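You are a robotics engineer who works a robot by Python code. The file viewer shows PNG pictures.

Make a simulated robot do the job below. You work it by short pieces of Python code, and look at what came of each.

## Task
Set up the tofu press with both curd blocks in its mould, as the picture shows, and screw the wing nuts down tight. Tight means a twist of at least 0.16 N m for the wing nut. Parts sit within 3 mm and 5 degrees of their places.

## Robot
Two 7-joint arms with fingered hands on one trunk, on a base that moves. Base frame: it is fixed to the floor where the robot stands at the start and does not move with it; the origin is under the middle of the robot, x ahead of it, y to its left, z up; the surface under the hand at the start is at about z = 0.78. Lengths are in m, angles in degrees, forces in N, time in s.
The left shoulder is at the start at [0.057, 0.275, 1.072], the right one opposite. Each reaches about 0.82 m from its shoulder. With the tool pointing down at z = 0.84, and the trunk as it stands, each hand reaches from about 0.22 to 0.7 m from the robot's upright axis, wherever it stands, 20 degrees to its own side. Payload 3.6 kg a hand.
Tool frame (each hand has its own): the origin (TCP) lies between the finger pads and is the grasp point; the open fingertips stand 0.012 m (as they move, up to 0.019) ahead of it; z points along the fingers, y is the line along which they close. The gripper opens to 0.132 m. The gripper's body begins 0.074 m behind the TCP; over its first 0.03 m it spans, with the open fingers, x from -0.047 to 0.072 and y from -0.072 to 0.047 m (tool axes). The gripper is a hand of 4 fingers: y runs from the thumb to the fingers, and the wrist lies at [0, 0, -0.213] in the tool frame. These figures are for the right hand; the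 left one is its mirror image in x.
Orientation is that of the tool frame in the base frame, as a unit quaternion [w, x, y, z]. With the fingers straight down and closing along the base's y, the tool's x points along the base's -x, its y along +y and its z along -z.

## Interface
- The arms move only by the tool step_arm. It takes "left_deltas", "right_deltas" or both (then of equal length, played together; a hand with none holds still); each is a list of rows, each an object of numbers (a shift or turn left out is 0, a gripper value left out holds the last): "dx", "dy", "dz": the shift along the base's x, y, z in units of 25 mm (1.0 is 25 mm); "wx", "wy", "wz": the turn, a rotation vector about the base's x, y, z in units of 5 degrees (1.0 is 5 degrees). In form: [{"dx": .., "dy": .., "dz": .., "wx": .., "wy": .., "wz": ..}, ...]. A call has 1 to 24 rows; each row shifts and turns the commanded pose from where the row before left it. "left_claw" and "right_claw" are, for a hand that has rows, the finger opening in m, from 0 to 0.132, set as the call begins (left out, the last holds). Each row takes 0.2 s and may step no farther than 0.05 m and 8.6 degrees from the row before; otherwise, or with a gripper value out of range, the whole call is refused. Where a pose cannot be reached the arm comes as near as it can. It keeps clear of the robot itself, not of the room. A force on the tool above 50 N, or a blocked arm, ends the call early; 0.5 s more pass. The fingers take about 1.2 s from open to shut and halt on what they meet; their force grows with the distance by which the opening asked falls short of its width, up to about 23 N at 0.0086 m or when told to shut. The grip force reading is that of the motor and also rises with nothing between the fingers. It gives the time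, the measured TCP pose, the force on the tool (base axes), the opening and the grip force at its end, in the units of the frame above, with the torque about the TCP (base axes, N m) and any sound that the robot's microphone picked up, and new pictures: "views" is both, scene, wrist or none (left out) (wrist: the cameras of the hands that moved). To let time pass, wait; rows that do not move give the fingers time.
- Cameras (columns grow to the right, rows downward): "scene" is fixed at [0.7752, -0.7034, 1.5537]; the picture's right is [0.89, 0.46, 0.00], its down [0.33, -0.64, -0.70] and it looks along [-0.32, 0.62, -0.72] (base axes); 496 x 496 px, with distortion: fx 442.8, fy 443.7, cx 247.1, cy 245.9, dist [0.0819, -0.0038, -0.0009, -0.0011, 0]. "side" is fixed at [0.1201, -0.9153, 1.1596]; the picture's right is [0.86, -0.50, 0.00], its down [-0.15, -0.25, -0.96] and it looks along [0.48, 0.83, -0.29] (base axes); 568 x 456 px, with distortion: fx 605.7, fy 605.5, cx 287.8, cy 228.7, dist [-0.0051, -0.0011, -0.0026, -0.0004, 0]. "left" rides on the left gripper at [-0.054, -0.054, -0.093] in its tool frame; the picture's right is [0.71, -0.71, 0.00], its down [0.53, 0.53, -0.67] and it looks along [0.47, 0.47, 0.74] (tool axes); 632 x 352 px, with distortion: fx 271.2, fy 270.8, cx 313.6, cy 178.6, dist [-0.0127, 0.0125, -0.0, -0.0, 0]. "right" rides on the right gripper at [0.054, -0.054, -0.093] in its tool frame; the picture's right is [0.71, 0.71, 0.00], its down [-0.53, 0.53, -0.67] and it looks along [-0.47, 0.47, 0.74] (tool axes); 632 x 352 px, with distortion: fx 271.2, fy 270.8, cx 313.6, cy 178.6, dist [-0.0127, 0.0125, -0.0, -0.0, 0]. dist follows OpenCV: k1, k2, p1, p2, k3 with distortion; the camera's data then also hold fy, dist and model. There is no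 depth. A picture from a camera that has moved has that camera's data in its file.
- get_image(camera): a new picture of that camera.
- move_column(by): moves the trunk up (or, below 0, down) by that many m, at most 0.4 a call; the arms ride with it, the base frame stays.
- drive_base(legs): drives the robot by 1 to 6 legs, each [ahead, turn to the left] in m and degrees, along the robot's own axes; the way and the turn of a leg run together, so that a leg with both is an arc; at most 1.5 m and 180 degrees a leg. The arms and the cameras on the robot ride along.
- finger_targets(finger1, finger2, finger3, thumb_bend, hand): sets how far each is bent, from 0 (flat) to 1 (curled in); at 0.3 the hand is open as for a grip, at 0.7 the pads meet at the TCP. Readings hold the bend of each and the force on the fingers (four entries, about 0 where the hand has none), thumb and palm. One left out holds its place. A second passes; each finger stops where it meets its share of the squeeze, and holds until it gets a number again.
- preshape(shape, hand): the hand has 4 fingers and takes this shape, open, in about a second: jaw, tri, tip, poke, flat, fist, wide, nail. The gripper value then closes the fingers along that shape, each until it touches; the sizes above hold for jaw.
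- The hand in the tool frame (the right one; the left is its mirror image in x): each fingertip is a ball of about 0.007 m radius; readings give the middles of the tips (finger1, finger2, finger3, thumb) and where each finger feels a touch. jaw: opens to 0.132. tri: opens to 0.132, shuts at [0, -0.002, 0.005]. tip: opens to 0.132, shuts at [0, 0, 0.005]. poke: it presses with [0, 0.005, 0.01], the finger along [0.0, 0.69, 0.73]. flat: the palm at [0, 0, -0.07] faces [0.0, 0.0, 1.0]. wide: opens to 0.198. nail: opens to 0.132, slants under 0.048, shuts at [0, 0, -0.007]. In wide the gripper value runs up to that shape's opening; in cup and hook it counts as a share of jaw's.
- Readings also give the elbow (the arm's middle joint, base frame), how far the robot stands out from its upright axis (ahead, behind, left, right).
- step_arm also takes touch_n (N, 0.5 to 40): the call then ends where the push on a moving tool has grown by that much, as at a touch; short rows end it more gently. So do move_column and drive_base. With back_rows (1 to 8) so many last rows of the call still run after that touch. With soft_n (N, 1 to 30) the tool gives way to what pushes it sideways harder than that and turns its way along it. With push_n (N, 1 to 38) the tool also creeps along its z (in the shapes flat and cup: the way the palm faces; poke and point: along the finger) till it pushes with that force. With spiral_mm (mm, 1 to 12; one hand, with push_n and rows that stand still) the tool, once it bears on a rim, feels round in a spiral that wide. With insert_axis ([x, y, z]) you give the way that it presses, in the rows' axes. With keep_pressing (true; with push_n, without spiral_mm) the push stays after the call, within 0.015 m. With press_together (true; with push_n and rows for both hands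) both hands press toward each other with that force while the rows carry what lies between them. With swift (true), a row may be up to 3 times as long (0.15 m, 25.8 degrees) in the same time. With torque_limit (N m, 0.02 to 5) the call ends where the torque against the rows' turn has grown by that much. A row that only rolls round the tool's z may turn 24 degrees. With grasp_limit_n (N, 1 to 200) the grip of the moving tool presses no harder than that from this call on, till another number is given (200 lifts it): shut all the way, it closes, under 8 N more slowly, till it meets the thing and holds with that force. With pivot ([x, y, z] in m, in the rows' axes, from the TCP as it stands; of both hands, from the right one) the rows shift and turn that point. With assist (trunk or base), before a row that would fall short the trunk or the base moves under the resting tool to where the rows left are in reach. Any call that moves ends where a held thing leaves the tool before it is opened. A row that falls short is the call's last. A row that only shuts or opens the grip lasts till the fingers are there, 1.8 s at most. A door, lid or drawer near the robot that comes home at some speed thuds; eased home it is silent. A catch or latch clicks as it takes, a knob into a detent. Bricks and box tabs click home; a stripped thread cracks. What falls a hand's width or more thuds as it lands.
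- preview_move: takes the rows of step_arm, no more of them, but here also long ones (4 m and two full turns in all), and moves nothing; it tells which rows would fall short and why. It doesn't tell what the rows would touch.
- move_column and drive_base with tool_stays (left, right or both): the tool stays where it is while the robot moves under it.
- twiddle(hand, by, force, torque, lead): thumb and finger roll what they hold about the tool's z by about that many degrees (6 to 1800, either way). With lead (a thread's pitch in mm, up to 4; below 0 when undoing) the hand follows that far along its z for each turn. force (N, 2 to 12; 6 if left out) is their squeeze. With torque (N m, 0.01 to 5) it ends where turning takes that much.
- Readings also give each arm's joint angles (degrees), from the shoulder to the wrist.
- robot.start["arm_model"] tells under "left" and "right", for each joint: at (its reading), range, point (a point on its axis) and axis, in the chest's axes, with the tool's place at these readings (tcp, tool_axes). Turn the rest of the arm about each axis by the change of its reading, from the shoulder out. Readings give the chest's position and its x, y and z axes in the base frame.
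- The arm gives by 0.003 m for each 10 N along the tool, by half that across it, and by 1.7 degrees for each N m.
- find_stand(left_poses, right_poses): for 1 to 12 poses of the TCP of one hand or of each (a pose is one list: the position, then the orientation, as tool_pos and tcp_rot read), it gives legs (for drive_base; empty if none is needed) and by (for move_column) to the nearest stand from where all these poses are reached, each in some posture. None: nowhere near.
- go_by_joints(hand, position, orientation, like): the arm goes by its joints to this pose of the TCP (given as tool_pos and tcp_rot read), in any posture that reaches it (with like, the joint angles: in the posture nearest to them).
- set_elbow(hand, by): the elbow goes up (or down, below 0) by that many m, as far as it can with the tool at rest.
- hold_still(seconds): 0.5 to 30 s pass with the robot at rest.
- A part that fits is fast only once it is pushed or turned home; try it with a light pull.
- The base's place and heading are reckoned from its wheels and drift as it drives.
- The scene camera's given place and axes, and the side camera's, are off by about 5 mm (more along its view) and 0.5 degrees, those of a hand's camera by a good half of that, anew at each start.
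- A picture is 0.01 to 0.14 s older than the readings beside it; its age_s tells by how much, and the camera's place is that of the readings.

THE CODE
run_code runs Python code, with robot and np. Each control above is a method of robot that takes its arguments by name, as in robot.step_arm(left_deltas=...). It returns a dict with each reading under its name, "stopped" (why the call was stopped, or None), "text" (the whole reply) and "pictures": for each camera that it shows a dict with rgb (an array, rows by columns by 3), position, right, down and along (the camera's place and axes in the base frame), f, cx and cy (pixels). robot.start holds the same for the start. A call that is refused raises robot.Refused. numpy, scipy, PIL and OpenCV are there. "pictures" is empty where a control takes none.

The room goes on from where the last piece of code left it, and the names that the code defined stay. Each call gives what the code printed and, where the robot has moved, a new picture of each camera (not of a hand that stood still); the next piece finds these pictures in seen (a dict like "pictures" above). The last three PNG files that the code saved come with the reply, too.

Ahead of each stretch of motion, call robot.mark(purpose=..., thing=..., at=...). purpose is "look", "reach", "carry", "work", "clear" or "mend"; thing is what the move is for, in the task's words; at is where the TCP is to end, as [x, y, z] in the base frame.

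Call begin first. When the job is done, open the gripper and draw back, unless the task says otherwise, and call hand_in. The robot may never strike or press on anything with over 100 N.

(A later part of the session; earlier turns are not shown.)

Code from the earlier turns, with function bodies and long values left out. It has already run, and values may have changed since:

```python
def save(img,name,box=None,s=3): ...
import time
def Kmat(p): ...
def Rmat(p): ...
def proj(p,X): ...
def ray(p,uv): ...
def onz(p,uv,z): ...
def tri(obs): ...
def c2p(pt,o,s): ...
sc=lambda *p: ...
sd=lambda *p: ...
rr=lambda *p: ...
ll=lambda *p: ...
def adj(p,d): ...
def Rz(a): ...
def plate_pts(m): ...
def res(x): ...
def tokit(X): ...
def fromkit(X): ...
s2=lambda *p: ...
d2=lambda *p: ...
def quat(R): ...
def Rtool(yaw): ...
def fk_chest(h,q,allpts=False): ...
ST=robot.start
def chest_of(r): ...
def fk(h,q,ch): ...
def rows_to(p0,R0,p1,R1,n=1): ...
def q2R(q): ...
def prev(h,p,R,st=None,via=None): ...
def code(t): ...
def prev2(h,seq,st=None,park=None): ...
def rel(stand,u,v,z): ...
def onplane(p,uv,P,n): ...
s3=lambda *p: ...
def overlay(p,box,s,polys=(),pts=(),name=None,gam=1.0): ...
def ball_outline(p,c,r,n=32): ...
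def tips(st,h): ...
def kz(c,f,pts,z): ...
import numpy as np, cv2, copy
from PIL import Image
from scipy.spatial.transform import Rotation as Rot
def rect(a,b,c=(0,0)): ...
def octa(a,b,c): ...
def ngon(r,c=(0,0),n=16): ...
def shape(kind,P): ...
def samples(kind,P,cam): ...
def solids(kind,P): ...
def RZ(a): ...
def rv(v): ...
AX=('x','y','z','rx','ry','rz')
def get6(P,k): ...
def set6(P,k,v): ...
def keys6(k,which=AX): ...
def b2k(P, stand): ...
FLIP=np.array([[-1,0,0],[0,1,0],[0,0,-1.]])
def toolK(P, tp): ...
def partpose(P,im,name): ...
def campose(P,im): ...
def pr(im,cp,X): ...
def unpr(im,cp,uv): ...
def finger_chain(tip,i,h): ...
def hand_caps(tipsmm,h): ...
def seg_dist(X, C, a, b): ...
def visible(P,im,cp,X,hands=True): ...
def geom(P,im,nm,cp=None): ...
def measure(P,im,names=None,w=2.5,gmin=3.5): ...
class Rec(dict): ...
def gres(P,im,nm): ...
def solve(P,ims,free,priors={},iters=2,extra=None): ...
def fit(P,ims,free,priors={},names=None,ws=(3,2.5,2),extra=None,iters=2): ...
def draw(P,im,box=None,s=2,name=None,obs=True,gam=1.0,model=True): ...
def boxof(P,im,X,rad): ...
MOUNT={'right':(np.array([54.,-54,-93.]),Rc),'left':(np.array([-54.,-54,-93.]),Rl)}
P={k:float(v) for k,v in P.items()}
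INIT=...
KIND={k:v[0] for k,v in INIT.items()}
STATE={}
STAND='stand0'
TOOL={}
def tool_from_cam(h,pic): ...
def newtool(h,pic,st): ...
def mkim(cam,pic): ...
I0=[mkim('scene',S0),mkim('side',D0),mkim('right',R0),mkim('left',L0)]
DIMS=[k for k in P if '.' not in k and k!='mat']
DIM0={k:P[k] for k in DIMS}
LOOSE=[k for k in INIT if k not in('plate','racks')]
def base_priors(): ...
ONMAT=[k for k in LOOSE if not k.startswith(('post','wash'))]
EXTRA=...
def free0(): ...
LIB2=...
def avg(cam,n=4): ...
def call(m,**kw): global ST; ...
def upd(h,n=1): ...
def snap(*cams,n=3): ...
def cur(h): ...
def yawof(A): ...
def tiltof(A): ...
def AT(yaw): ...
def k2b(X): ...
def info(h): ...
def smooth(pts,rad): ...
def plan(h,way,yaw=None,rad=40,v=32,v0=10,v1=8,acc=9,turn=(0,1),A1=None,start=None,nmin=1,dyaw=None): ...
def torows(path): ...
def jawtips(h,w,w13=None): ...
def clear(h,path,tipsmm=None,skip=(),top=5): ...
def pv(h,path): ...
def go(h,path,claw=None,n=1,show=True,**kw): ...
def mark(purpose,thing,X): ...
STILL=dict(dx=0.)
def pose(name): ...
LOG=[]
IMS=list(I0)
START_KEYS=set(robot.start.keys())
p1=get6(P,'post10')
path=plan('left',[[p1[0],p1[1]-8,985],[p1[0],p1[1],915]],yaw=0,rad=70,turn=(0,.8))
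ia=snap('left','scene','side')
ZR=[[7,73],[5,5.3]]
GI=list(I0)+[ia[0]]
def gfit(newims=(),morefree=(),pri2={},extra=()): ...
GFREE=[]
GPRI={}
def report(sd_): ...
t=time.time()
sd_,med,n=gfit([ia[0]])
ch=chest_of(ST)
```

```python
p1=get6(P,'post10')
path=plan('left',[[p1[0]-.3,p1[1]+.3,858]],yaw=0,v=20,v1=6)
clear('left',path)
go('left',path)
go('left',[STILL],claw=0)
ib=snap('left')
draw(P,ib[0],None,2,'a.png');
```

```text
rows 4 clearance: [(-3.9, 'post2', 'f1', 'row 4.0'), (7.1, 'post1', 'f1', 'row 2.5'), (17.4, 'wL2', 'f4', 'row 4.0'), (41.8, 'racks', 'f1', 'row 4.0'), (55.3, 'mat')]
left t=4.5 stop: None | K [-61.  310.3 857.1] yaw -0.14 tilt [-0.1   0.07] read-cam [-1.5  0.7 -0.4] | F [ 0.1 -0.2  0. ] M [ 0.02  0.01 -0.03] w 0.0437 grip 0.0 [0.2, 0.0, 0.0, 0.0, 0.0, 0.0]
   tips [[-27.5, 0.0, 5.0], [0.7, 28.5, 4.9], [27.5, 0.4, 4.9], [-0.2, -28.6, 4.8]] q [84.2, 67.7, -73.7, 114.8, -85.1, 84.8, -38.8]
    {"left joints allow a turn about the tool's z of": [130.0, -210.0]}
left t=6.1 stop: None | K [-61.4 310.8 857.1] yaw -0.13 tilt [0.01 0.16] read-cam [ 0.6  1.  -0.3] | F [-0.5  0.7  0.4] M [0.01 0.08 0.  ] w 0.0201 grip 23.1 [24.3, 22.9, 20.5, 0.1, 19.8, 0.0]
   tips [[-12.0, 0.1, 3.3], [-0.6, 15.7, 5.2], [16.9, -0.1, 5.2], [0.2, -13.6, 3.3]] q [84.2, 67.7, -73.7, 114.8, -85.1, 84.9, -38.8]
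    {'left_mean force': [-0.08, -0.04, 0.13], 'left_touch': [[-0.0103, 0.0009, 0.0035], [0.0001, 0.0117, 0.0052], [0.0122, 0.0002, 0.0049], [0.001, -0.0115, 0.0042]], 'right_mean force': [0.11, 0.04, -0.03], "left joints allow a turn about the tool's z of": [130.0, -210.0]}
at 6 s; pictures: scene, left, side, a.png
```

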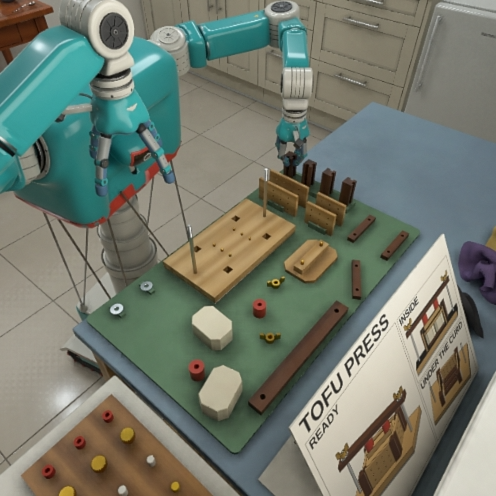

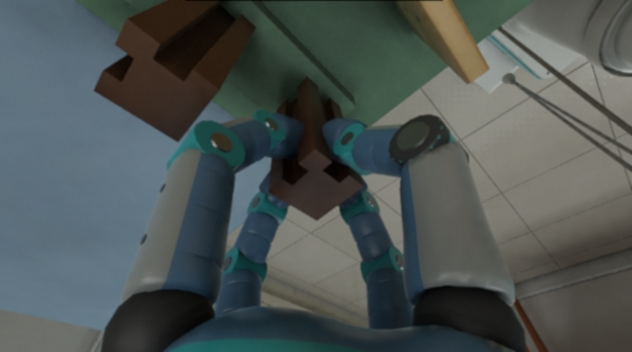

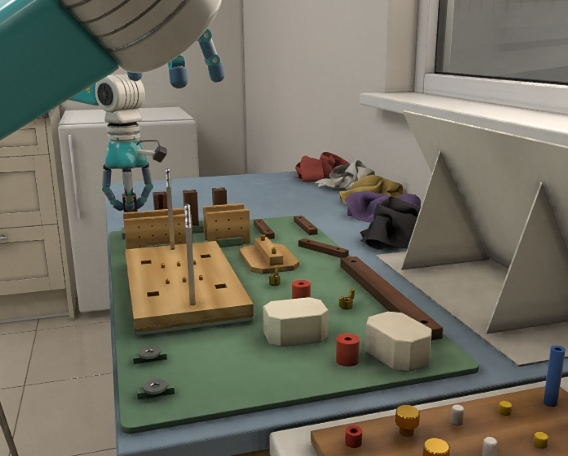

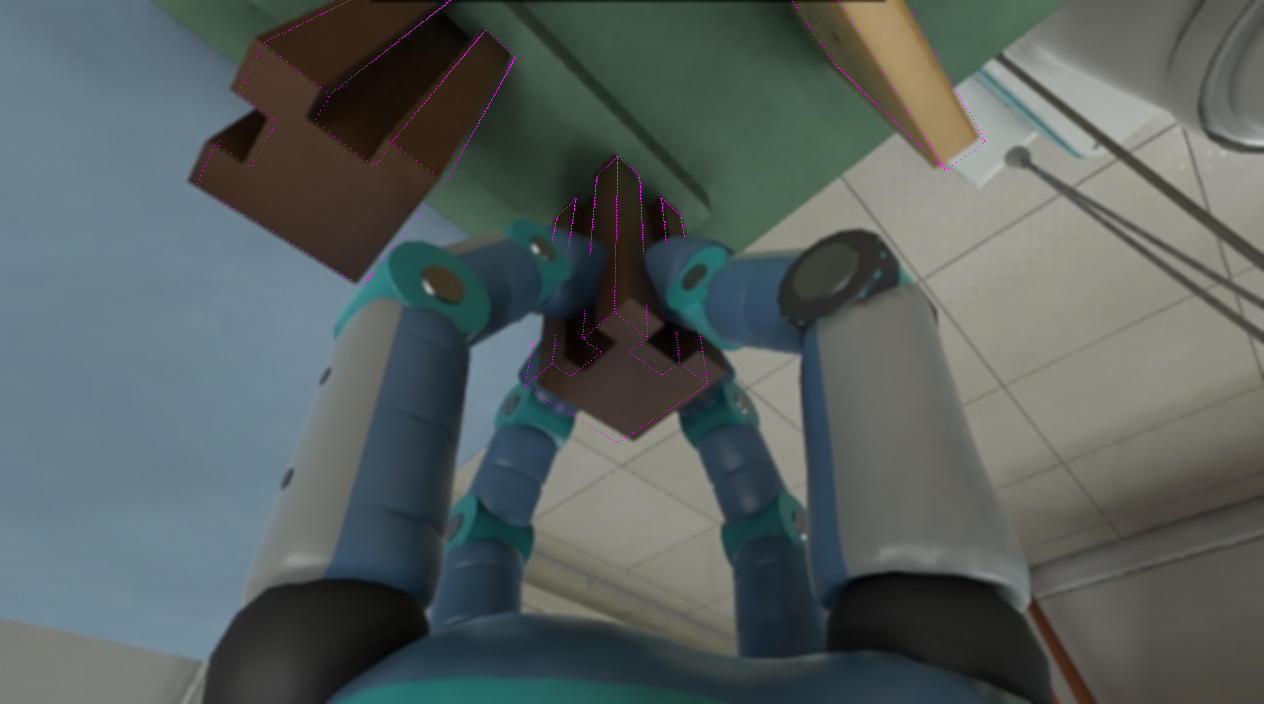

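```python
NH=[0]
def attach(name,h):
    t,R=pose(name); T,A=cur(h); U=A@FLIP; NH[0]+=1; key='%s_h%d'%(name,NH[0]); Rl=U.T@R
    yz=np.degrees(np.arctan2(Rl[1,0],Rl[0,0])); w=np.degrees(Rot.from_matrix(Rl@RZ(-yz)).as_rotvec())
    set6(P,key,np.r_[U.T@(t-T),w[0],w[1],yz]); STATE[name]=(key,h); return key
def rekey(name):
    old,h=STATE[name]; NH[0]+=1; key='%s_h%d'%(name,NH[0]); set6(P,key,get6(P,old)); STATE[name]=(key,h); return key
def detach(name,v=None):
    t,R=pose(name); NH[0]+=1; key='%s_k%d'%(name,NH[0])
    set6(P,key,np.r_[t,0,0,np.degrees(np.arctan2(R[1,0],R[0,0]))] if v is None else v); STATE[name]=(key,None); return key
def lfit(ims,names,which=AX,tool=True,ws=(5,3,2),sig={},only=None,extra=None):
    fr=[];pri={}
    for n in names:
        k=ims[0]['state'][n][0]; fr+=keys6(k,which)
        for a in which: pri[k+'.'+a]=(P[k+'.'+a],sig.get(a,4))
    if tool:
        for im in ims:
            if im['cam'] in MOUNT:
                tk=im['tool'][im['cam']]['key']; fr+=keys6(tk)
                for a in AX: pri[tk+'.'+a]=(0,.4 if len(a)==1 else .05)
    sd_,med,n=fit(P,ims,fr,pri,names=only,ws=ws,extra=extra)
    for nm in names:
        k=ims[0]['state'][nm][0]; t,R=partpose(P,ims[0],nm)
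        print(nm,'par',get6(P,k).round(2),'sd',np.array([sd_.get(k+'.'+a,0) for a in AX]).round(2),'| K',t.round(2),'tilt',np.degrees([-R[1,2],R[0,2]]).round(2),'yaw %.2f'%np.degrees(np.arctan2(R[1,0],R[0,0])),'nobs',[len(im['obs'].get(nm,[[]])[0]) for im in ims])
    if tool: print(' tool corr',[get6(P,im['tool'][im['cam']]['key']).round(2) for im in ims if im['cam'] in MOUNT],'med %.2f'%med,n)
attach('post1','left')
ib=snap('left','scene','side')
lfit(ib,['post1'],ws=(7,4,2))
lfit(ib,['post2'],which=('x','y','rx','ry','rz'),tool=False,ws=(3,2)); set6(P,'post20',[P['post20.x'],P['post20.y'],P['post20.z'],0,0,P['post20.rz']])
draw(P,ib[0],(80,0,500,260),3,'a.png')
# finger shape from the side view
im=ia[2]; o=draw(P,im,(90,95,170,190),12,model=False); cp=campose(P,im); T,A=toolK(P,im['tool']['left'])
for i in (0,2):
    c=finger_chain(im['tool']['left']['tips'][i],i,'left'); print(c.round(1).tolist())
    q=((pr(im,cp,c@A.T+T)-[90,95]+.5)*12).astype(np.int32); cv2.polylines(o,[q],False,(255,0,255),2)
Image.fromarray(o).save('b.png')
```

```text
post1 par [  2.16  -1.06 -49.94   3.79  -0.65   1.19] sd [0.12 0.11 0.16 0.09 0.11 0.2 ] | K [-60.4  309.43 807.01] tilt [ 3.73 -0.5 ] yaw 1.08 nobs [187, 3, 23]
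 tool corr [array([-0.98, -0.25, -0.11, -0.06, -0.  ,  0.04])] med 0.27 565
post2 par [ -1.76 310.59 804.35  -0.17   0.17   0.19] sd [0.1  0.1  0.   0.09 0.09 0.14] | K [ -1.76 310.59 804.35] tilt [-0.17  0.17] yaw 0.19 nobs [240, 6, 21]
[[-35.0, 0.0, -74.0], [-43.9, 0.0, -33.6], [-41.1, 0.0, -7.5], [-28.8, 0.0, 5.0]]
[[35.0, 0.0, -74.0], [44.0, 0.2, -33.6], [41.2, 0.3, -7.6], [28.8, 0.4, 4.9]]
at 6 s; pictures: a.png, b.png
```

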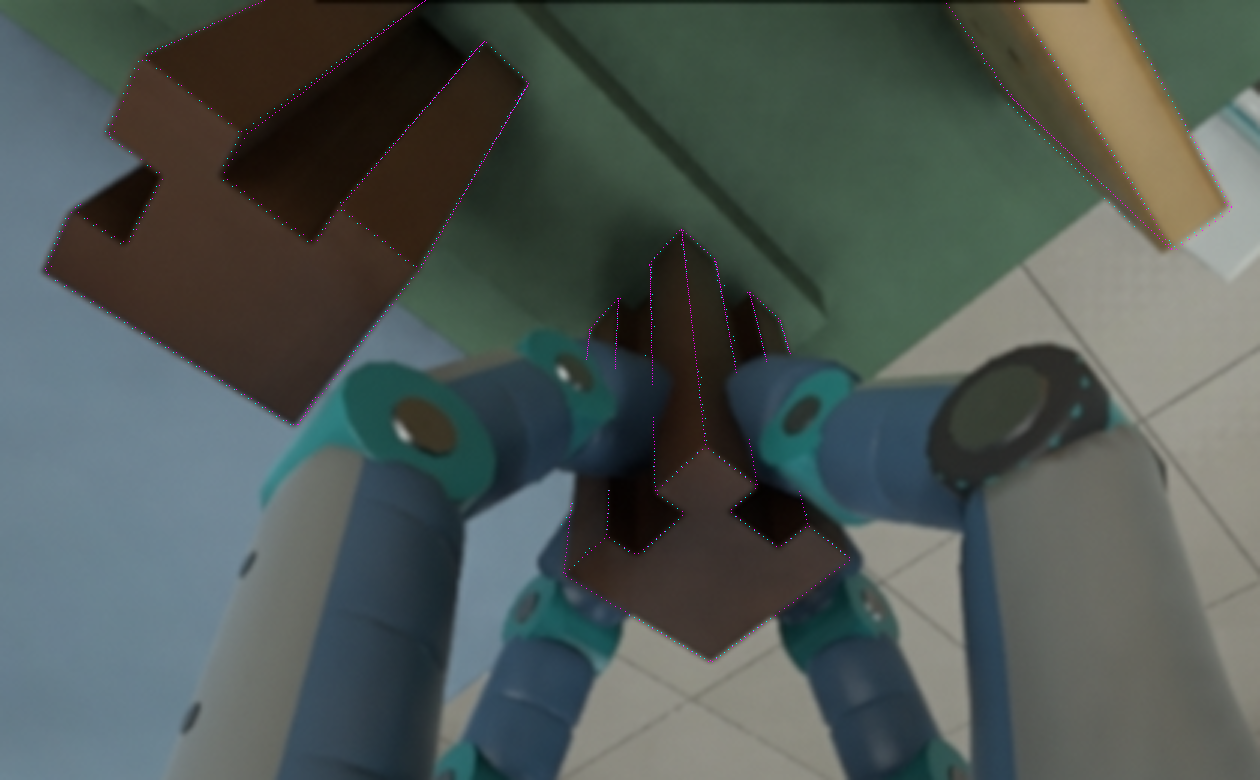

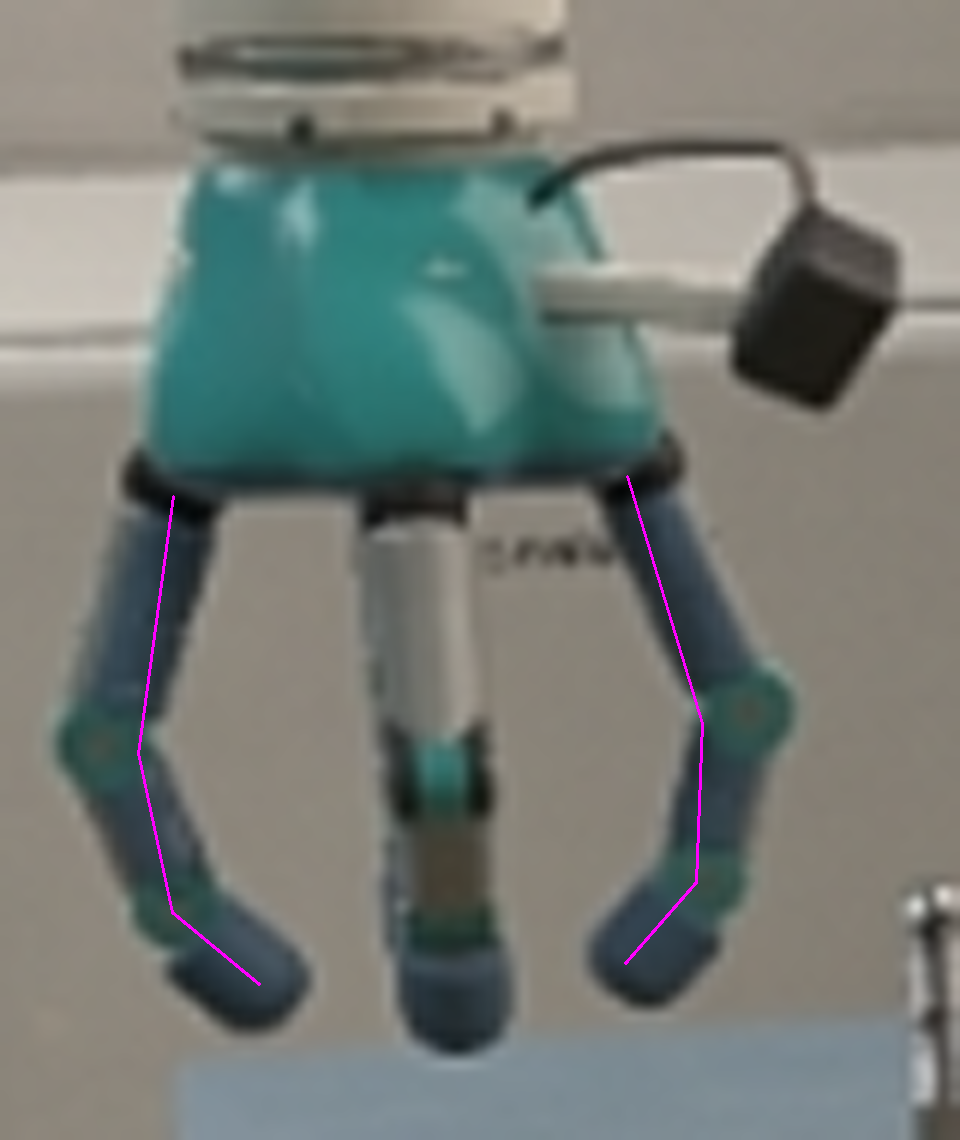

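```python
LIB3=r'''
_L=np.array([43.5,28.5,18.4]); _q=np.radians(np.linspace(0,110,111))
_ch=np.array([_L@np.exp(-1j*np.array([0,q,1.72*q])) for q in _q])
def finger_chain(tip,i,h):
    sx=1 if h=='right' else -1
    e=np.array([[sx,0,0],[0,1,0],[-sx,0,0],[0,-1,0]][i],float)
    base=e*36.5+[0,0,-76.]; tip=np.array(tip,float); d=tip-base; L=np.linalg.norm(d); u=d/L
    n=e-u*(e@u); n/=np.linalg.norm(n); q=np.interp(-L,-np.abs(_ch),_q)
    z=np.cumsum(_L*np.exp(-1j*np.array([0,q,1.72*q]))); z=z*L/z[-1]
    return np.vstack([base]+[base+u*c.real+n*c.imag for c in z])
def hand_caps(tipsmm,h):
    caps=[]
    for i,t in enumerate(tipsmm):
        c=finger_chain(t,i,h)
        caps+=[(c[0],c[1],8.5),(c[1],c[2],8.0),(c[2],c[3],7.5)]
    return caps
def handfor(name,t,yaw):   # tool pose that puts the held part upright at t with this yaw
    v=get6(P,STATE[name][0]); Rl=rv([v[3],v[4],0])@RZ(v[5]); U=RZ(yaw)@Rl.T
    return np.array(t,float)-U@v[:3],U@FLIP
'''
open('lib3.py','w').write(LIB3); exec(LIB3)
LIB2=LIB2.replace("print('  rows',len(path)-1,'clearance:',sorted(out)[:top])","print('  rows',len(path)-1,'clearance:',sorted(out)[:top]); return sorted(out)[0][0]"); exec(LIB2)
print(finger_chain([28.5,0,5],0,'right').round(1).tolist(),finger_chain([73,0,5],0,'right').round(1).tolist(),finger_chain([14,0,5],0,'right').round(1).tolist())
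def base_priors():
    pri={k:(DIM0[k],1.5 if DIM0[k]<30 else 3) for k in DIMS}
    for c in ('scene','side','left','right'):
        sp,sr=(4,.4) if c in('scene','side') else (1.6,.22)
        for a in AX: pri['cam_%s.%s'%(c,a)]=(0,sp if len(a)==1 else sr)
    for k in P:
        if k.startswith('tool'): pri[k]=(0,0.6 if k[-2]=='.' else 0.08)
    return pri
T0,A0=cur('left'); ZP=P['plate0.z']
T1,A1=handfor('post1',[-P['sa'],P['sb'],ZP+14+28],0)
path=plan('left',[T0+[1,-2,92],[T1[0],T1[1]+30,T0[2]+92],T1],A1=A1,rad=[14,30],v0=5,acc=6,turn=(.15,.8))
c=clear('left',path,skip=('racks',)); pv('left',path)
assert c>4
mark('carry','corner post',handfor('post1',[-P['sa'],P['sb'],ZP],0)[0])
go('left',path)
rekey('post1'); ic=snap('left','scene','side')
lfit(ic,['post1'])
draw(P,ic[0],(80,0,560,260),3,'a.png')
draw(P,ic[1],boxof(P,ic[1],[-49,68,860],80),12,'b.png');draw(P,ic[2],boxof(P,ic[2],[-49,68,860],80),10,'c.png');
```

```text
[[36.5, 0.0, -76.0], [50.7, 0.0, -34.9], [41.7, 0.0, -7.9], [28.5, 0.0, 5.0]] [[36.5, 0.0, -76.0], [61.2, 0.0, -40.2], [70.5, 0.0, -13.2], [73.0, 0.0, 5.0]] [[36.5, 0.0, -76.0], [40.4, 0.0, -32.7], [27.9, 0.0, -7.1], [14.0, 0.0, 5.0]]
  rows 14 clearance: [(1.8, 'mat'), (6.4, 'post2', 'f1', 'row 0.0'), (8.2, 'plate8', 'f1', 'row 10.8'), (27.9, 'wL2', 'post1', 'row 6.2'), (28.1, 'wL1', 'post1', 'row 7.8')]
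  preview: every row is in reach
Traceback (most recent call last):
  File "code18", line 37, in <module>
    assert c>4
           ^^^
AssertionError
at 6 s; pictures: scene, side
```

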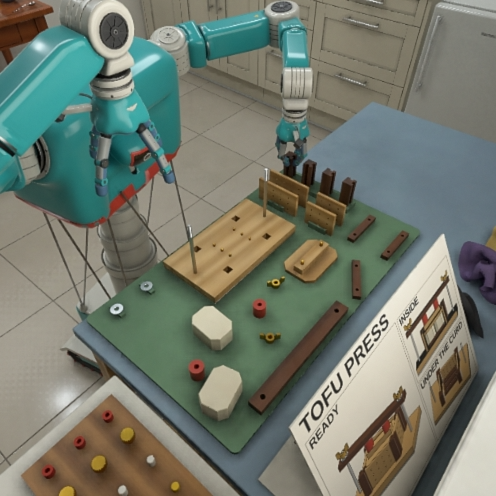

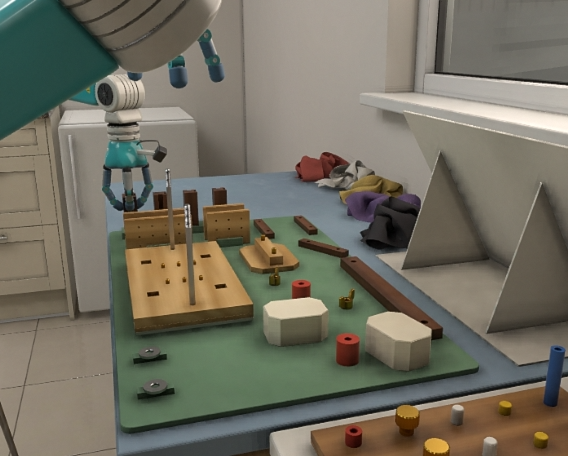

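```python
path=plan('left',[T0+[0,-2,88],[T1[0]-12,T1[1]+45,T0[2]+88],T1],A1=A1,rad=[25,35],v0=5,acc=6,turn=(.15,.8))
c=clear('left',path[2:],skip=('racks',))
assert c>4
mark('carry','corner post',handfor('post1',[-P['sa'],P['sb'],ZP],0)[0])
go('left',path)
rekey('post1'); ic=snap('left','scene','side')
lfit(ic,['post1'])
draw(P,ic[0],(80,0,560,260),3,'a.png')
draw(P,ic[1],boxof(P,ic[1],[-49,68,860],80),12,'b.png');draw(P,ic[2],boxof(P,ic[2],[-49,68,860],80),10,'c.png');
```

```text
rows 12 clearance: [(11.3, 'plate8', 'f1', 'row 9.0'), (16.9, 'post2', 'f1', 'row 0.0'), (23.6, 'mat'), (23.9, 'wL2', 'post1', 'row 4.2'), (24.1, 'wL1', 'post1', 'row 5.8')]
left t=9.4 stop: None | K [-47.9  72.2 910.1] yaw -0.93 tilt [-3.92  0.33] read-cam [ 0.2 -0.2  1.3] | F [-0.2  0.1 -1.1] M [ 0.01 -0.02 -0.03] w 0.0204 grip 22.8 [24.6, 23.0, 21.2, 0.0, 20.4, 0.1]
   tips [[-12.0, 0.1, 3.3], [-0.6, 15.7, 5.2], [14.5, 0.0, 6.3], [0.2, -13.6, 3.3]] q [100.0, 33.4, -73.0, 102.9, -78.9, 85.9, -14.3]
    {'left_touch': [[-0.0118, 0.0016, 0.0022], [-0.0005, 0.012, 0.005], [0.0117, -0.0001, 0.0051], [0.0007, -0.0107, 0.0051]], "left joints allow a turn about the tool's z of": [150.0, -250.0]}
post1 par [  2.48  -1.27 -50.2    3.35  -1.16   1.15] sd [0.11 0.11 0.14 0.09 0.1  0.19] | K [-45.86  68.28 861.01] tilt [-0.62 -0.89] yaw 0.26 nobs [206, 2, 58]
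 tool corr [array([-0.14,  0.86,  0.94, -0.03, -0.01,  0.  ])] med 0.30 1097
at 9 s; pictures: scene, left, side, a.png, b.png, c.png
```

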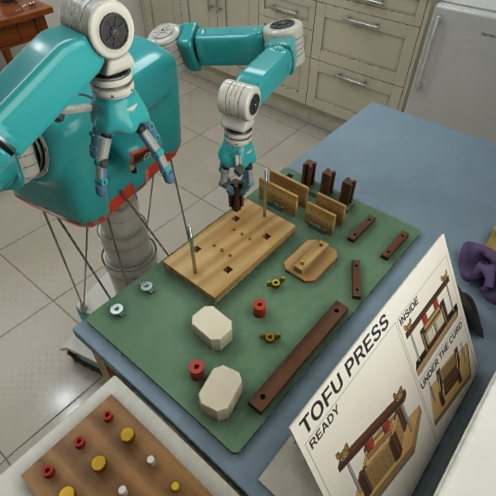

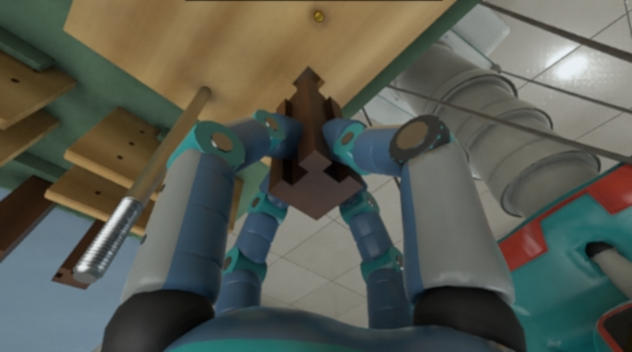

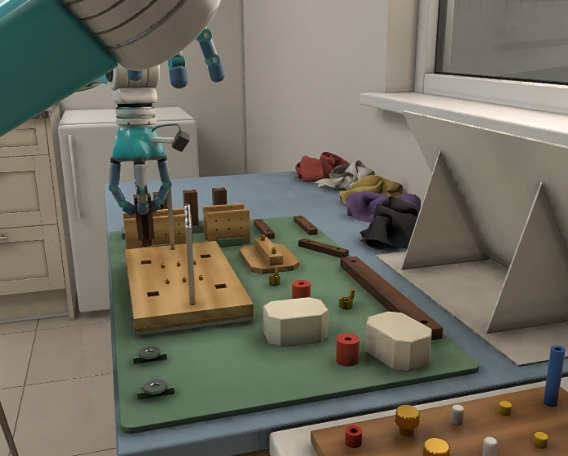

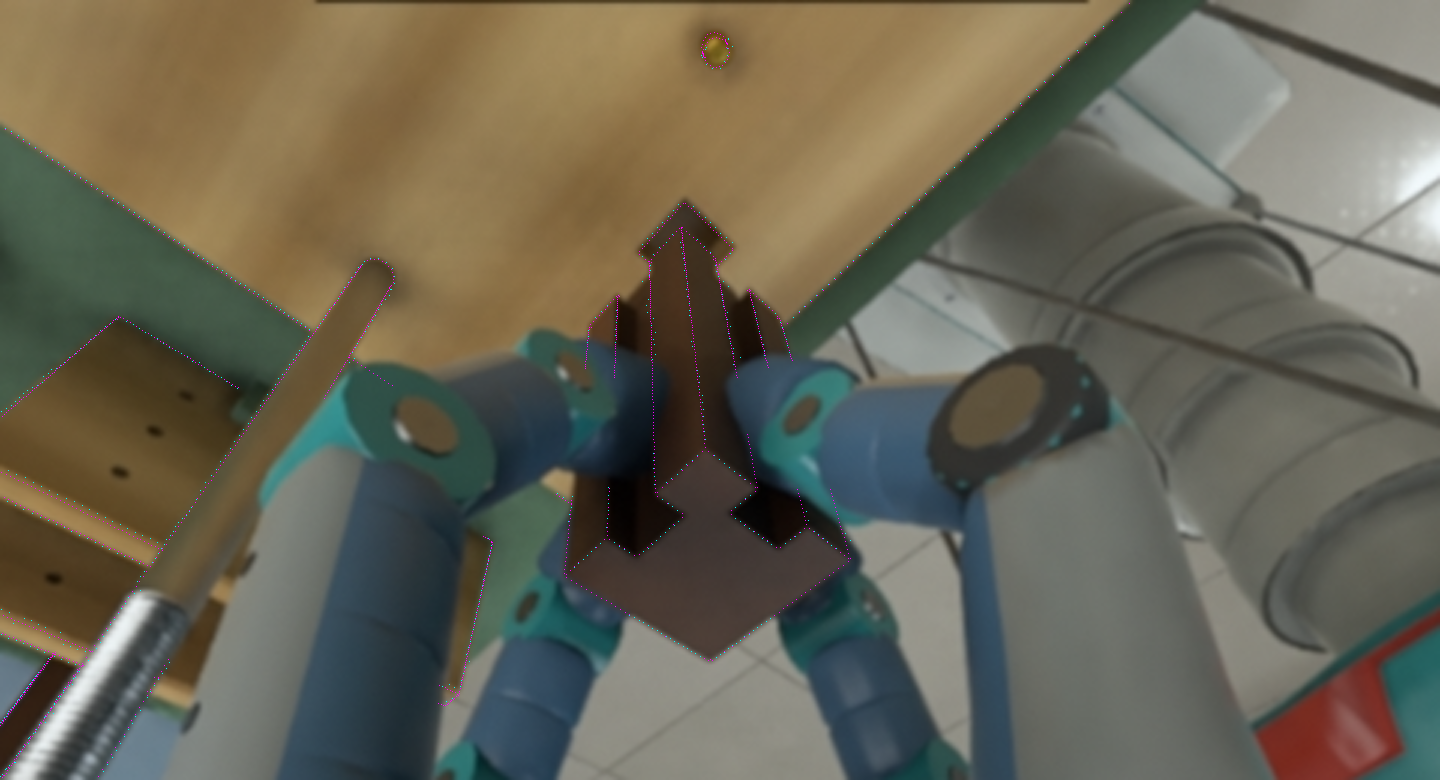

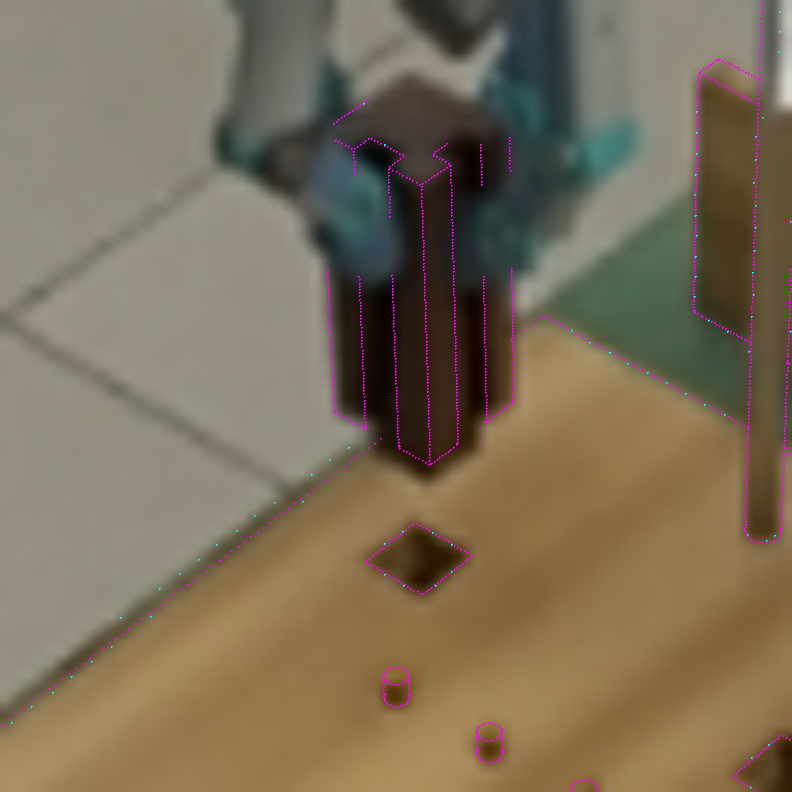

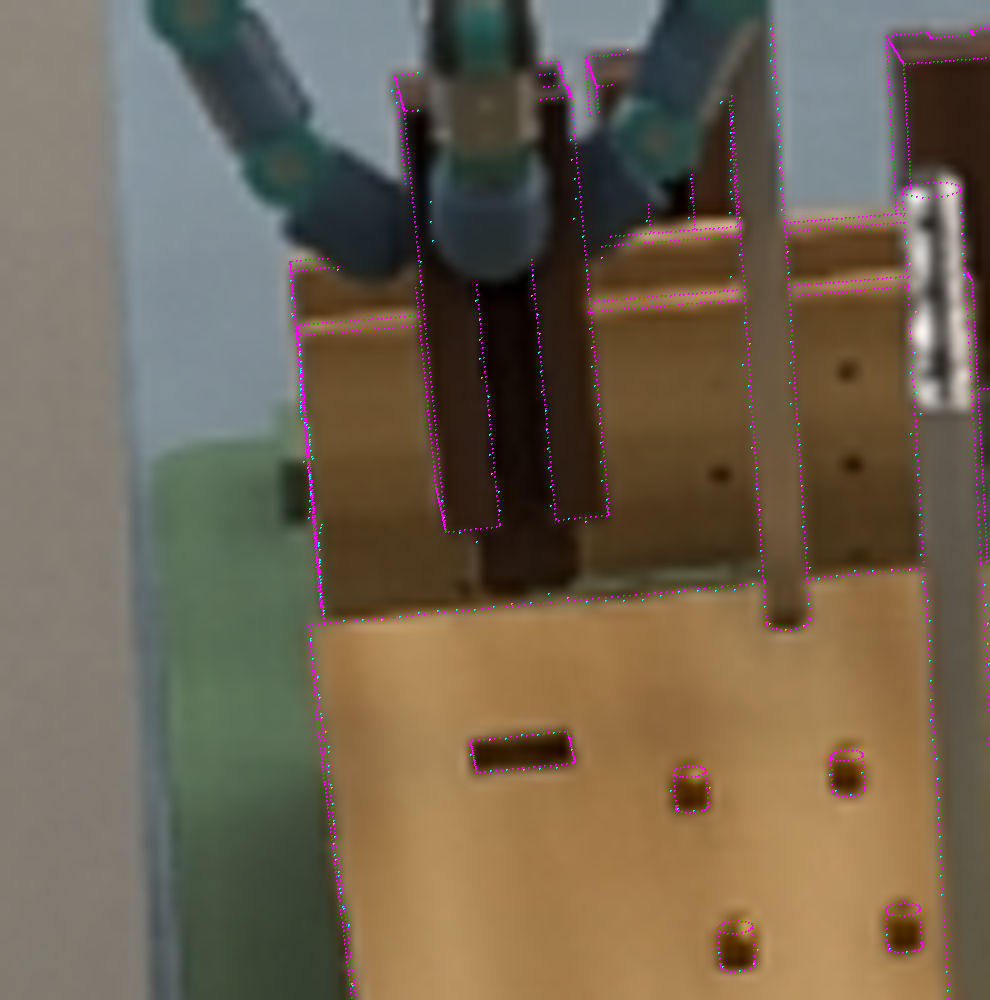

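```python
ZP=P['plate0.z']
T1,A1=handfor('post1',[-P['sa'],P['sb'],ZP+12.5+5],0)
path=plan('left',[T1],A1=A1,v=12,v1=5)
assert clear('left',path)>0
go('left',path)
id_=snap('left','side'); lfit(id_,['post1'],which=(),ws=(3,2))
T2,A2=handfor('post1',[-P['sa'],P['sb'],ZP+12.5+3],0); print('left to correct',T2-cur('left')[0])
```

```text
rows 3 clearance: [(3.5, 'plate', 'post1', 'row 3.0'), (30.9, 'mat'), (87.1, 'wL1', 'f2', 'row 3.0'), (110.7, 'wS1', 'post1', 'row 2.5'), (111.0, 'racks1', 'post1', 'row 3.0')]
left t=10.5 stop: None | K [-51.   72.5 884.2] yaw -1.27 tilt [-3.    1.39] read-cam [-0.9  0.5  1.3] | F [0.5 0.6 0.2] M [-0.01 -0.02  0.02] w 0.0206 grip 23.0 [24.7, 23.5, 22.2, 0.0, 20.7, 0.1]
   tips [[-12.1, -0.3, 4.4], [-0.6, 15.7, 5.2], [14.5, 0.0, 6.3], [0.2, -13.6, 3.3]] q [98.2, 32.1, -75.0, 103.0, -80.8, 84.9, -14.0]
    {'left_touch': [[-0.0111, 0.001, 0.0032], [-0.0003, 0.0118, 0.0046], [0.012, 0.0007, 0.0058], [0.0006, -0.0112, 0.0052]], "left joints allow a turn about the tool's z of": [150.0, -190.0]}
post1 par [  2.48  -1.27 -50.2    3.35  -1.16   1.15] sd [0 0 0 0 0 0] | K [-49.94  68.84 835.53] tilt [0.27 0.14] yaw -0.12 nobs [195, 60]
 tool corr [array([-0.2 ,  0.31,  1.39, -0.06, -0.02, -0.02])] med 0.44 1027
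left to correct [ 0.9423  0.046  -1.9877]
at 10 s; pictures: scene, left, side
```

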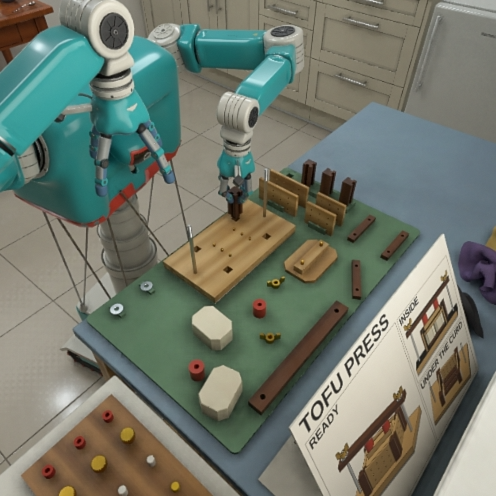

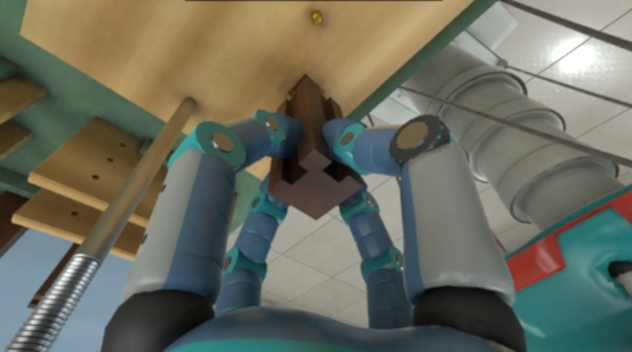

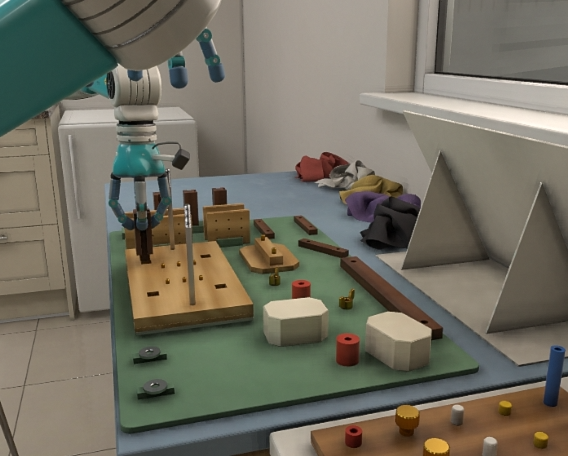

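```python
T0,A0=cur('left'); T2,A2=handfor('post1',[-P['sa'],P['sb'],ZP+12.5+2.5],0); T3=T2-[0,0,17]
path=[(T0,A0),(T2,A2)]+[(T2+(T3-T2)*k/6,A2) for k in range(1,7)]
r=go('left',path,touch_n=5)
ie=snap('left','side'); rekey('post1')
for im in ie: im['state']=dict(STATE)
lfit(ie,['post1'],ws=(3,2)); print(r['text'][:200])
draw(P,ie[1],boxof(P,ie[1],[-49,68,850],60),12,'c.png');
```

```text
left t=12.7 stop: stopped in row 7 (left hand): the force on the tool changed by as much as was asked; the commanded pose now lies on the row's line, as far along as the tool got | K [-50.   71.8 868.9] yaw -1.23 tilt [-3.38  1.02] read-cam [-1.2 -0.7 -0.9] | F [0.  1.1 4. ] M [ 0.03 -0.03 -0.01] w 0.0205 grip 22.9 [24.8, 24.9, 22.5, 0.1, 21.1, 0.1]
   tips [[-13.0, 0.5, 3.9], [-0.6, 15.7, 5.2], [14.5, 0.0, 6.3], [0.2, -13.6, 3.3]] q [96.5, 31.7, -76.2, 103.4, -83.0, 83.3, -13.8]
    {'left_touch': [[-0.0113, 0.0007, 0.003], [0.0003, 0.0124, 0.0052], [0.0125, 0.0005, 0.0054], [0.0019, -0.0108, 0.0048]], "left joints allow a turn about the tool's z of": [150.0, -190.0], 'stopped in row 7 (left hand)': "the force on the tool changed by as much as was asked; the commanded pose now lies on the row's line, as far along as the tool got"}
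post1 par [  2.39  -1.02 -50.18   3.67  -0.95   1.18] sd [0.1  0.1  0.14 0.09 0.09 0.19] | K [-48.91  68.03 819.07] tilt [0.21 0.02] yaw -0.01 nobs [196, 62]
 tool corr [array([-0.33,  0.26,  0.26, -0.05,  0.02,  0.01])] med 0.31 864
clock: 12.7
left_tool_pos: [0.3843, 0.0117, 0.868]
left_tcp_rot: [-0.012, 0.128, 0.991, -0.028]
left_wrist_force: [0.3, 1.1, 4.0]
left_wrist_torque: [0.02, -0.04, -0.01]
left_gripper_width: 0.0205
lef
at 13 s; pictures: scene, left, side, c.png
```

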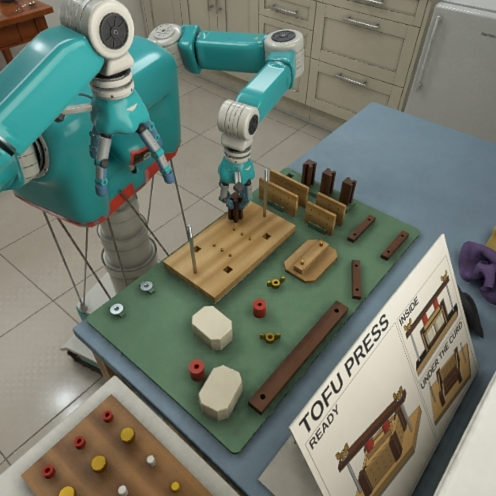

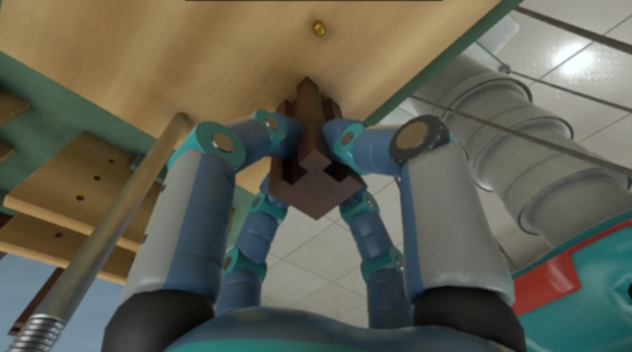

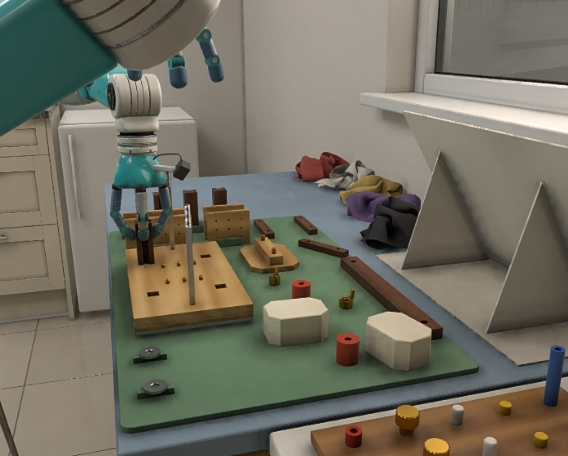

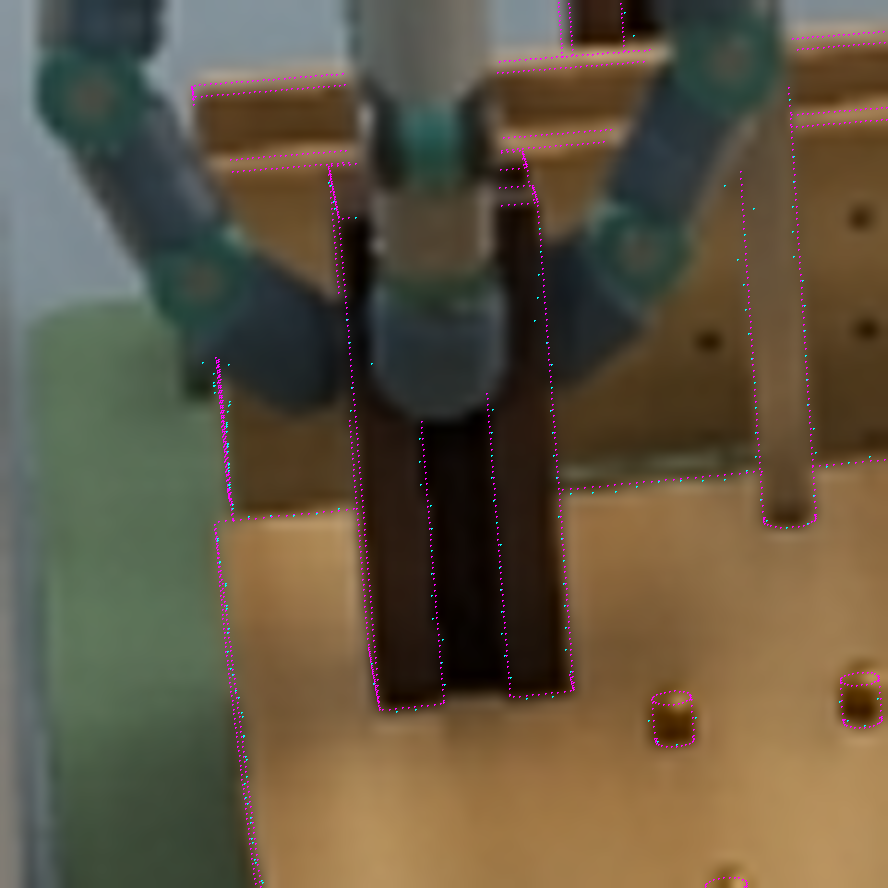

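```python
mark('work','corner post',cur('left')[0]-[0,0,1])
r=go('left',[STILL]*5,push_n=20,insert_axis=[0,0,-1])
rekey('post1'); ie=snap('left','side')
lfit(ie,['post1'],ws=(3,2))
draw(P,ie[1],boxof(P,ie[1],[-49,68,850],60),12,'c.png');
```

```text
left t=13.8 stop: None | K [-50.5  71.5 866.9] yaw -1.27 tilt [-3.69  0.77] read-cam [0.6 0.7 1.2] | F [-0.1  0.7 18.8] M [ 0.02  0.07 -0.05] w 0.0213 grip 23.0 [30.3, 26.0, 24.0, 0.1, 24.9, 0.0]
   tips [[-11.6, -0.2, 3.8], [-0.6, 15.7, 5.2], [15.3, 0.0, 4.4], [0.2, -13.6, 3.3]] q [96.3, 31.8, -76.2, 103.5, -83.4, 82.9, -14.0]
    {'left_mean force': [-0.7, 0.89, 14.68], 'left_touch': [[-0.0106, 0.0008, 0.0033], [0.0, 0.0119, 0.0057], [0.0118, 0.0, 0.0039], [0.0013, -0.0112, 0.0046]], 'right_mean force': [-0.13, 0.14, 0.19], "left joints allow a turn about the tool's z of": [150.0, -190.0]}
post1 par [  2.24  -0.98 -49.12   3.76  -0.78   1.21] sd [0.1  0.1  0.14 0.09 0.09 0.19] | K [-48.87  68.17 818.51] tilt [-0.06 -0.05] yaw -0.07 nobs [192, 61]
 tool corr [array([ 0.17,  0.91,  0.63, -0.1 ,  0.05, -0.04])] med 0.35 851
at 14 s; pictures: scene, side, c.png
```

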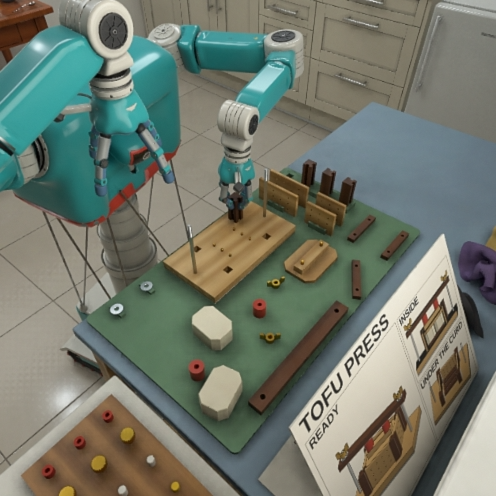

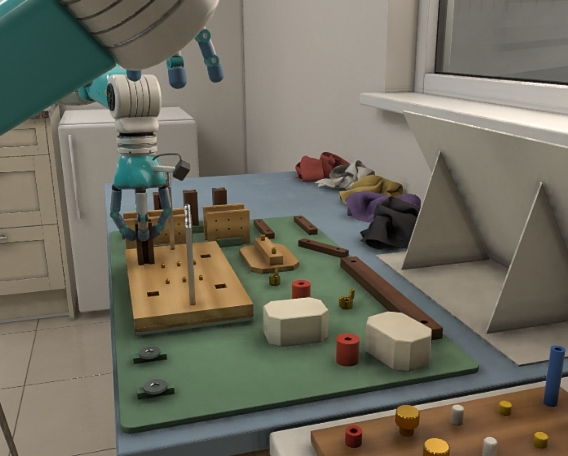

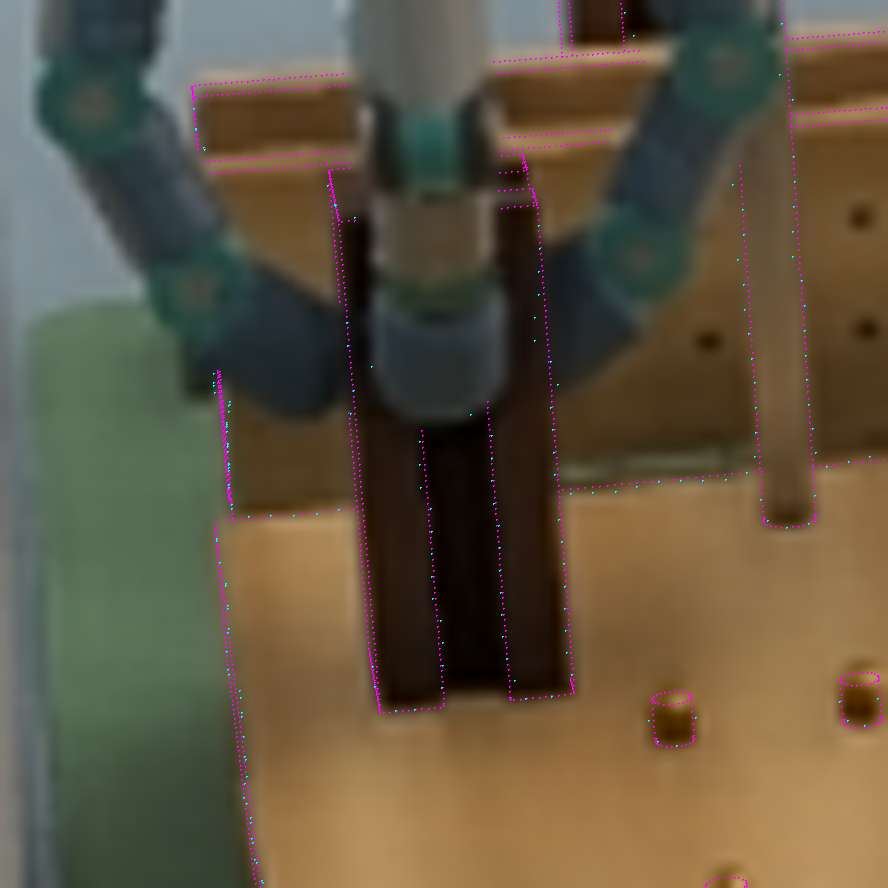

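```python
detach('post1',[-P['sa'],P['sb'],P['plate0.z'],0,0,0])
T0,A0=cur('left')
path=plan('left',[T0+[0,2,50],T0+[-4,0,135]],yaw=0,rad=20,v0=8,turn=(.25,1))
c=clear('left',path,jawtips('left',36),skip=())
assert c>2
mark('clear','corner post',path[-1][0])
go('left',[STILL],claw=36)
go('left',path)
r=call('preshape',shape='tip',hand='left'); upd('left'); info('left')
ig=snap('left','scene','side'); lfit(ig,['post1'])
draw(P,ig[0],None,2,'a.png');
```

```text
rows 7 clearance: [(0.4, 'post1', 'f4', 'row 1.8'), (16.7, 'plate8', 'palm', 'row 1.0'), (62.6, 'mat'), (72.3, 'wL1', 'f2', 'row 0.0'), (94.4, 'racks1', 'f2', 'row 0.0')]
Traceback (most recent call last):
  File "code23", line 6, in <module>
    assert c>2
           ^^^
AssertionError
at 14 s; pictures: none, as the robot has not moved
```

```python
path=plan('left',[T0+[0,-3,50],T0+[-4,-3,135]],yaw=0,rad=20,v0=8,turn=(.25,1))
c=clear('left',path,jawtips('left',46),skip=())
assert c>2
mark('clear','corner post',path[-1][0])
go('left',[STILL],claw=46)
go('left',path)
r=call('preshape',shape='tip',hand='left'); upd('left'); info('left')
ig=snap('left','scene','side'); lfit(ig,['post1'])
draw(P,ig[0],None,2,'a.png');
```

```text
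rows 7 clearance: [(6.2, 'post1', 'f4', 'row 0.0'), (17.0, 'plate8', 'palm', 'row 0.0'), (62.2, 'mat'), (69.1, 'wL1', 'f2', 'row 0.0'), (91.1, 'racks1', 'f2', 'row 0.0')]
left t=16.2 stop: None | K [-50.1  71.1 866.5] yaw -1.27 tilt [-3.71  0.84] read-cam [0.5 0.7 1.2] | F [ 0.  -1.  -0.2] M [-0.   -0.03  0.01] w 0.046 grip 0.0 [0.0, 0.1, 0.1, 0.0, 0.1, 0.0]
   tips [[-30.6, -0.1, 6.6], [-0.1, 29.9, 4.7], [30.0, 0.0, 5.3], [-0.4, -30.2, 4.6]] q [96.3, 31.8, -76.1, 103.5, -83.4, 83.0, -13.9]
    {'left_mean force': [0.3, 0.13, 1.53], 'right_mean force': [0.01, 0.32, -0.16], "left joints allow a turn about the tool's z of": [150.0, -190.0]}
left t=18.2 stop: None | K [-54.1  69.3 993.8] yaw 0.03 tilt [0.02 0.55] read-cam [ 0.1  0.8 -1.2] | F [0.7 0.8 0.3] M [0.02 0.01 0.01] w 0.0453 grip 0.1 [0.0, 0.0, 0.0, 0.1, 0.0, 0.0]
   tips [[-30.0, -0.8, 5.5], [-0.1, 29.9, 4.7], [30.0, 0.0, 5.3], [-0.4, -30.2, 4.6]] q [108.9, 32.6, -68.2, 97.4, -70.7, 95.8, -13.6]
    {"left joints allow a turn about the tool's z of": [160.0, -240.0]}
left t=19.1 stop: None | K [-54.2  69.2 993.6] yaw 0.02 tilt [0.03 0.55] read-cam [ 0.2  0.8 -1.3] | F [ 0.  -1.   0.1] M [0.01 0.   0.01] w 0.1247 grip 0.0 [0.0, 0.0, 0.0, 0.1, 0.0, 0.0]
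   tips [[-92.5, 0.5, -6.8], [0.4, 72.1, 5.4], [93.0, -0.4, -7.3], [0.4, -71.3, 5.7]] q [108.9, 32.5, -68.2, 97.4, -70.8, 95.8, -13.6]
post1 par [-48.9   67.95 818.8   -0.01  -0.01  -0.59] sd [0.13 0.23 0.21 0.19 0.15 0.32] | K [-48.9   67.95 818.8 ] tilt [-0.01 -0.01] yaw -0.59 nobs [146, 7, 112]
 tool corr [array([-0.11, -0.03, -0.43, -0.01, -0.  , -0.01])] med 0.23 910
at 19 s; pictures: scene, left, side, a.png
```

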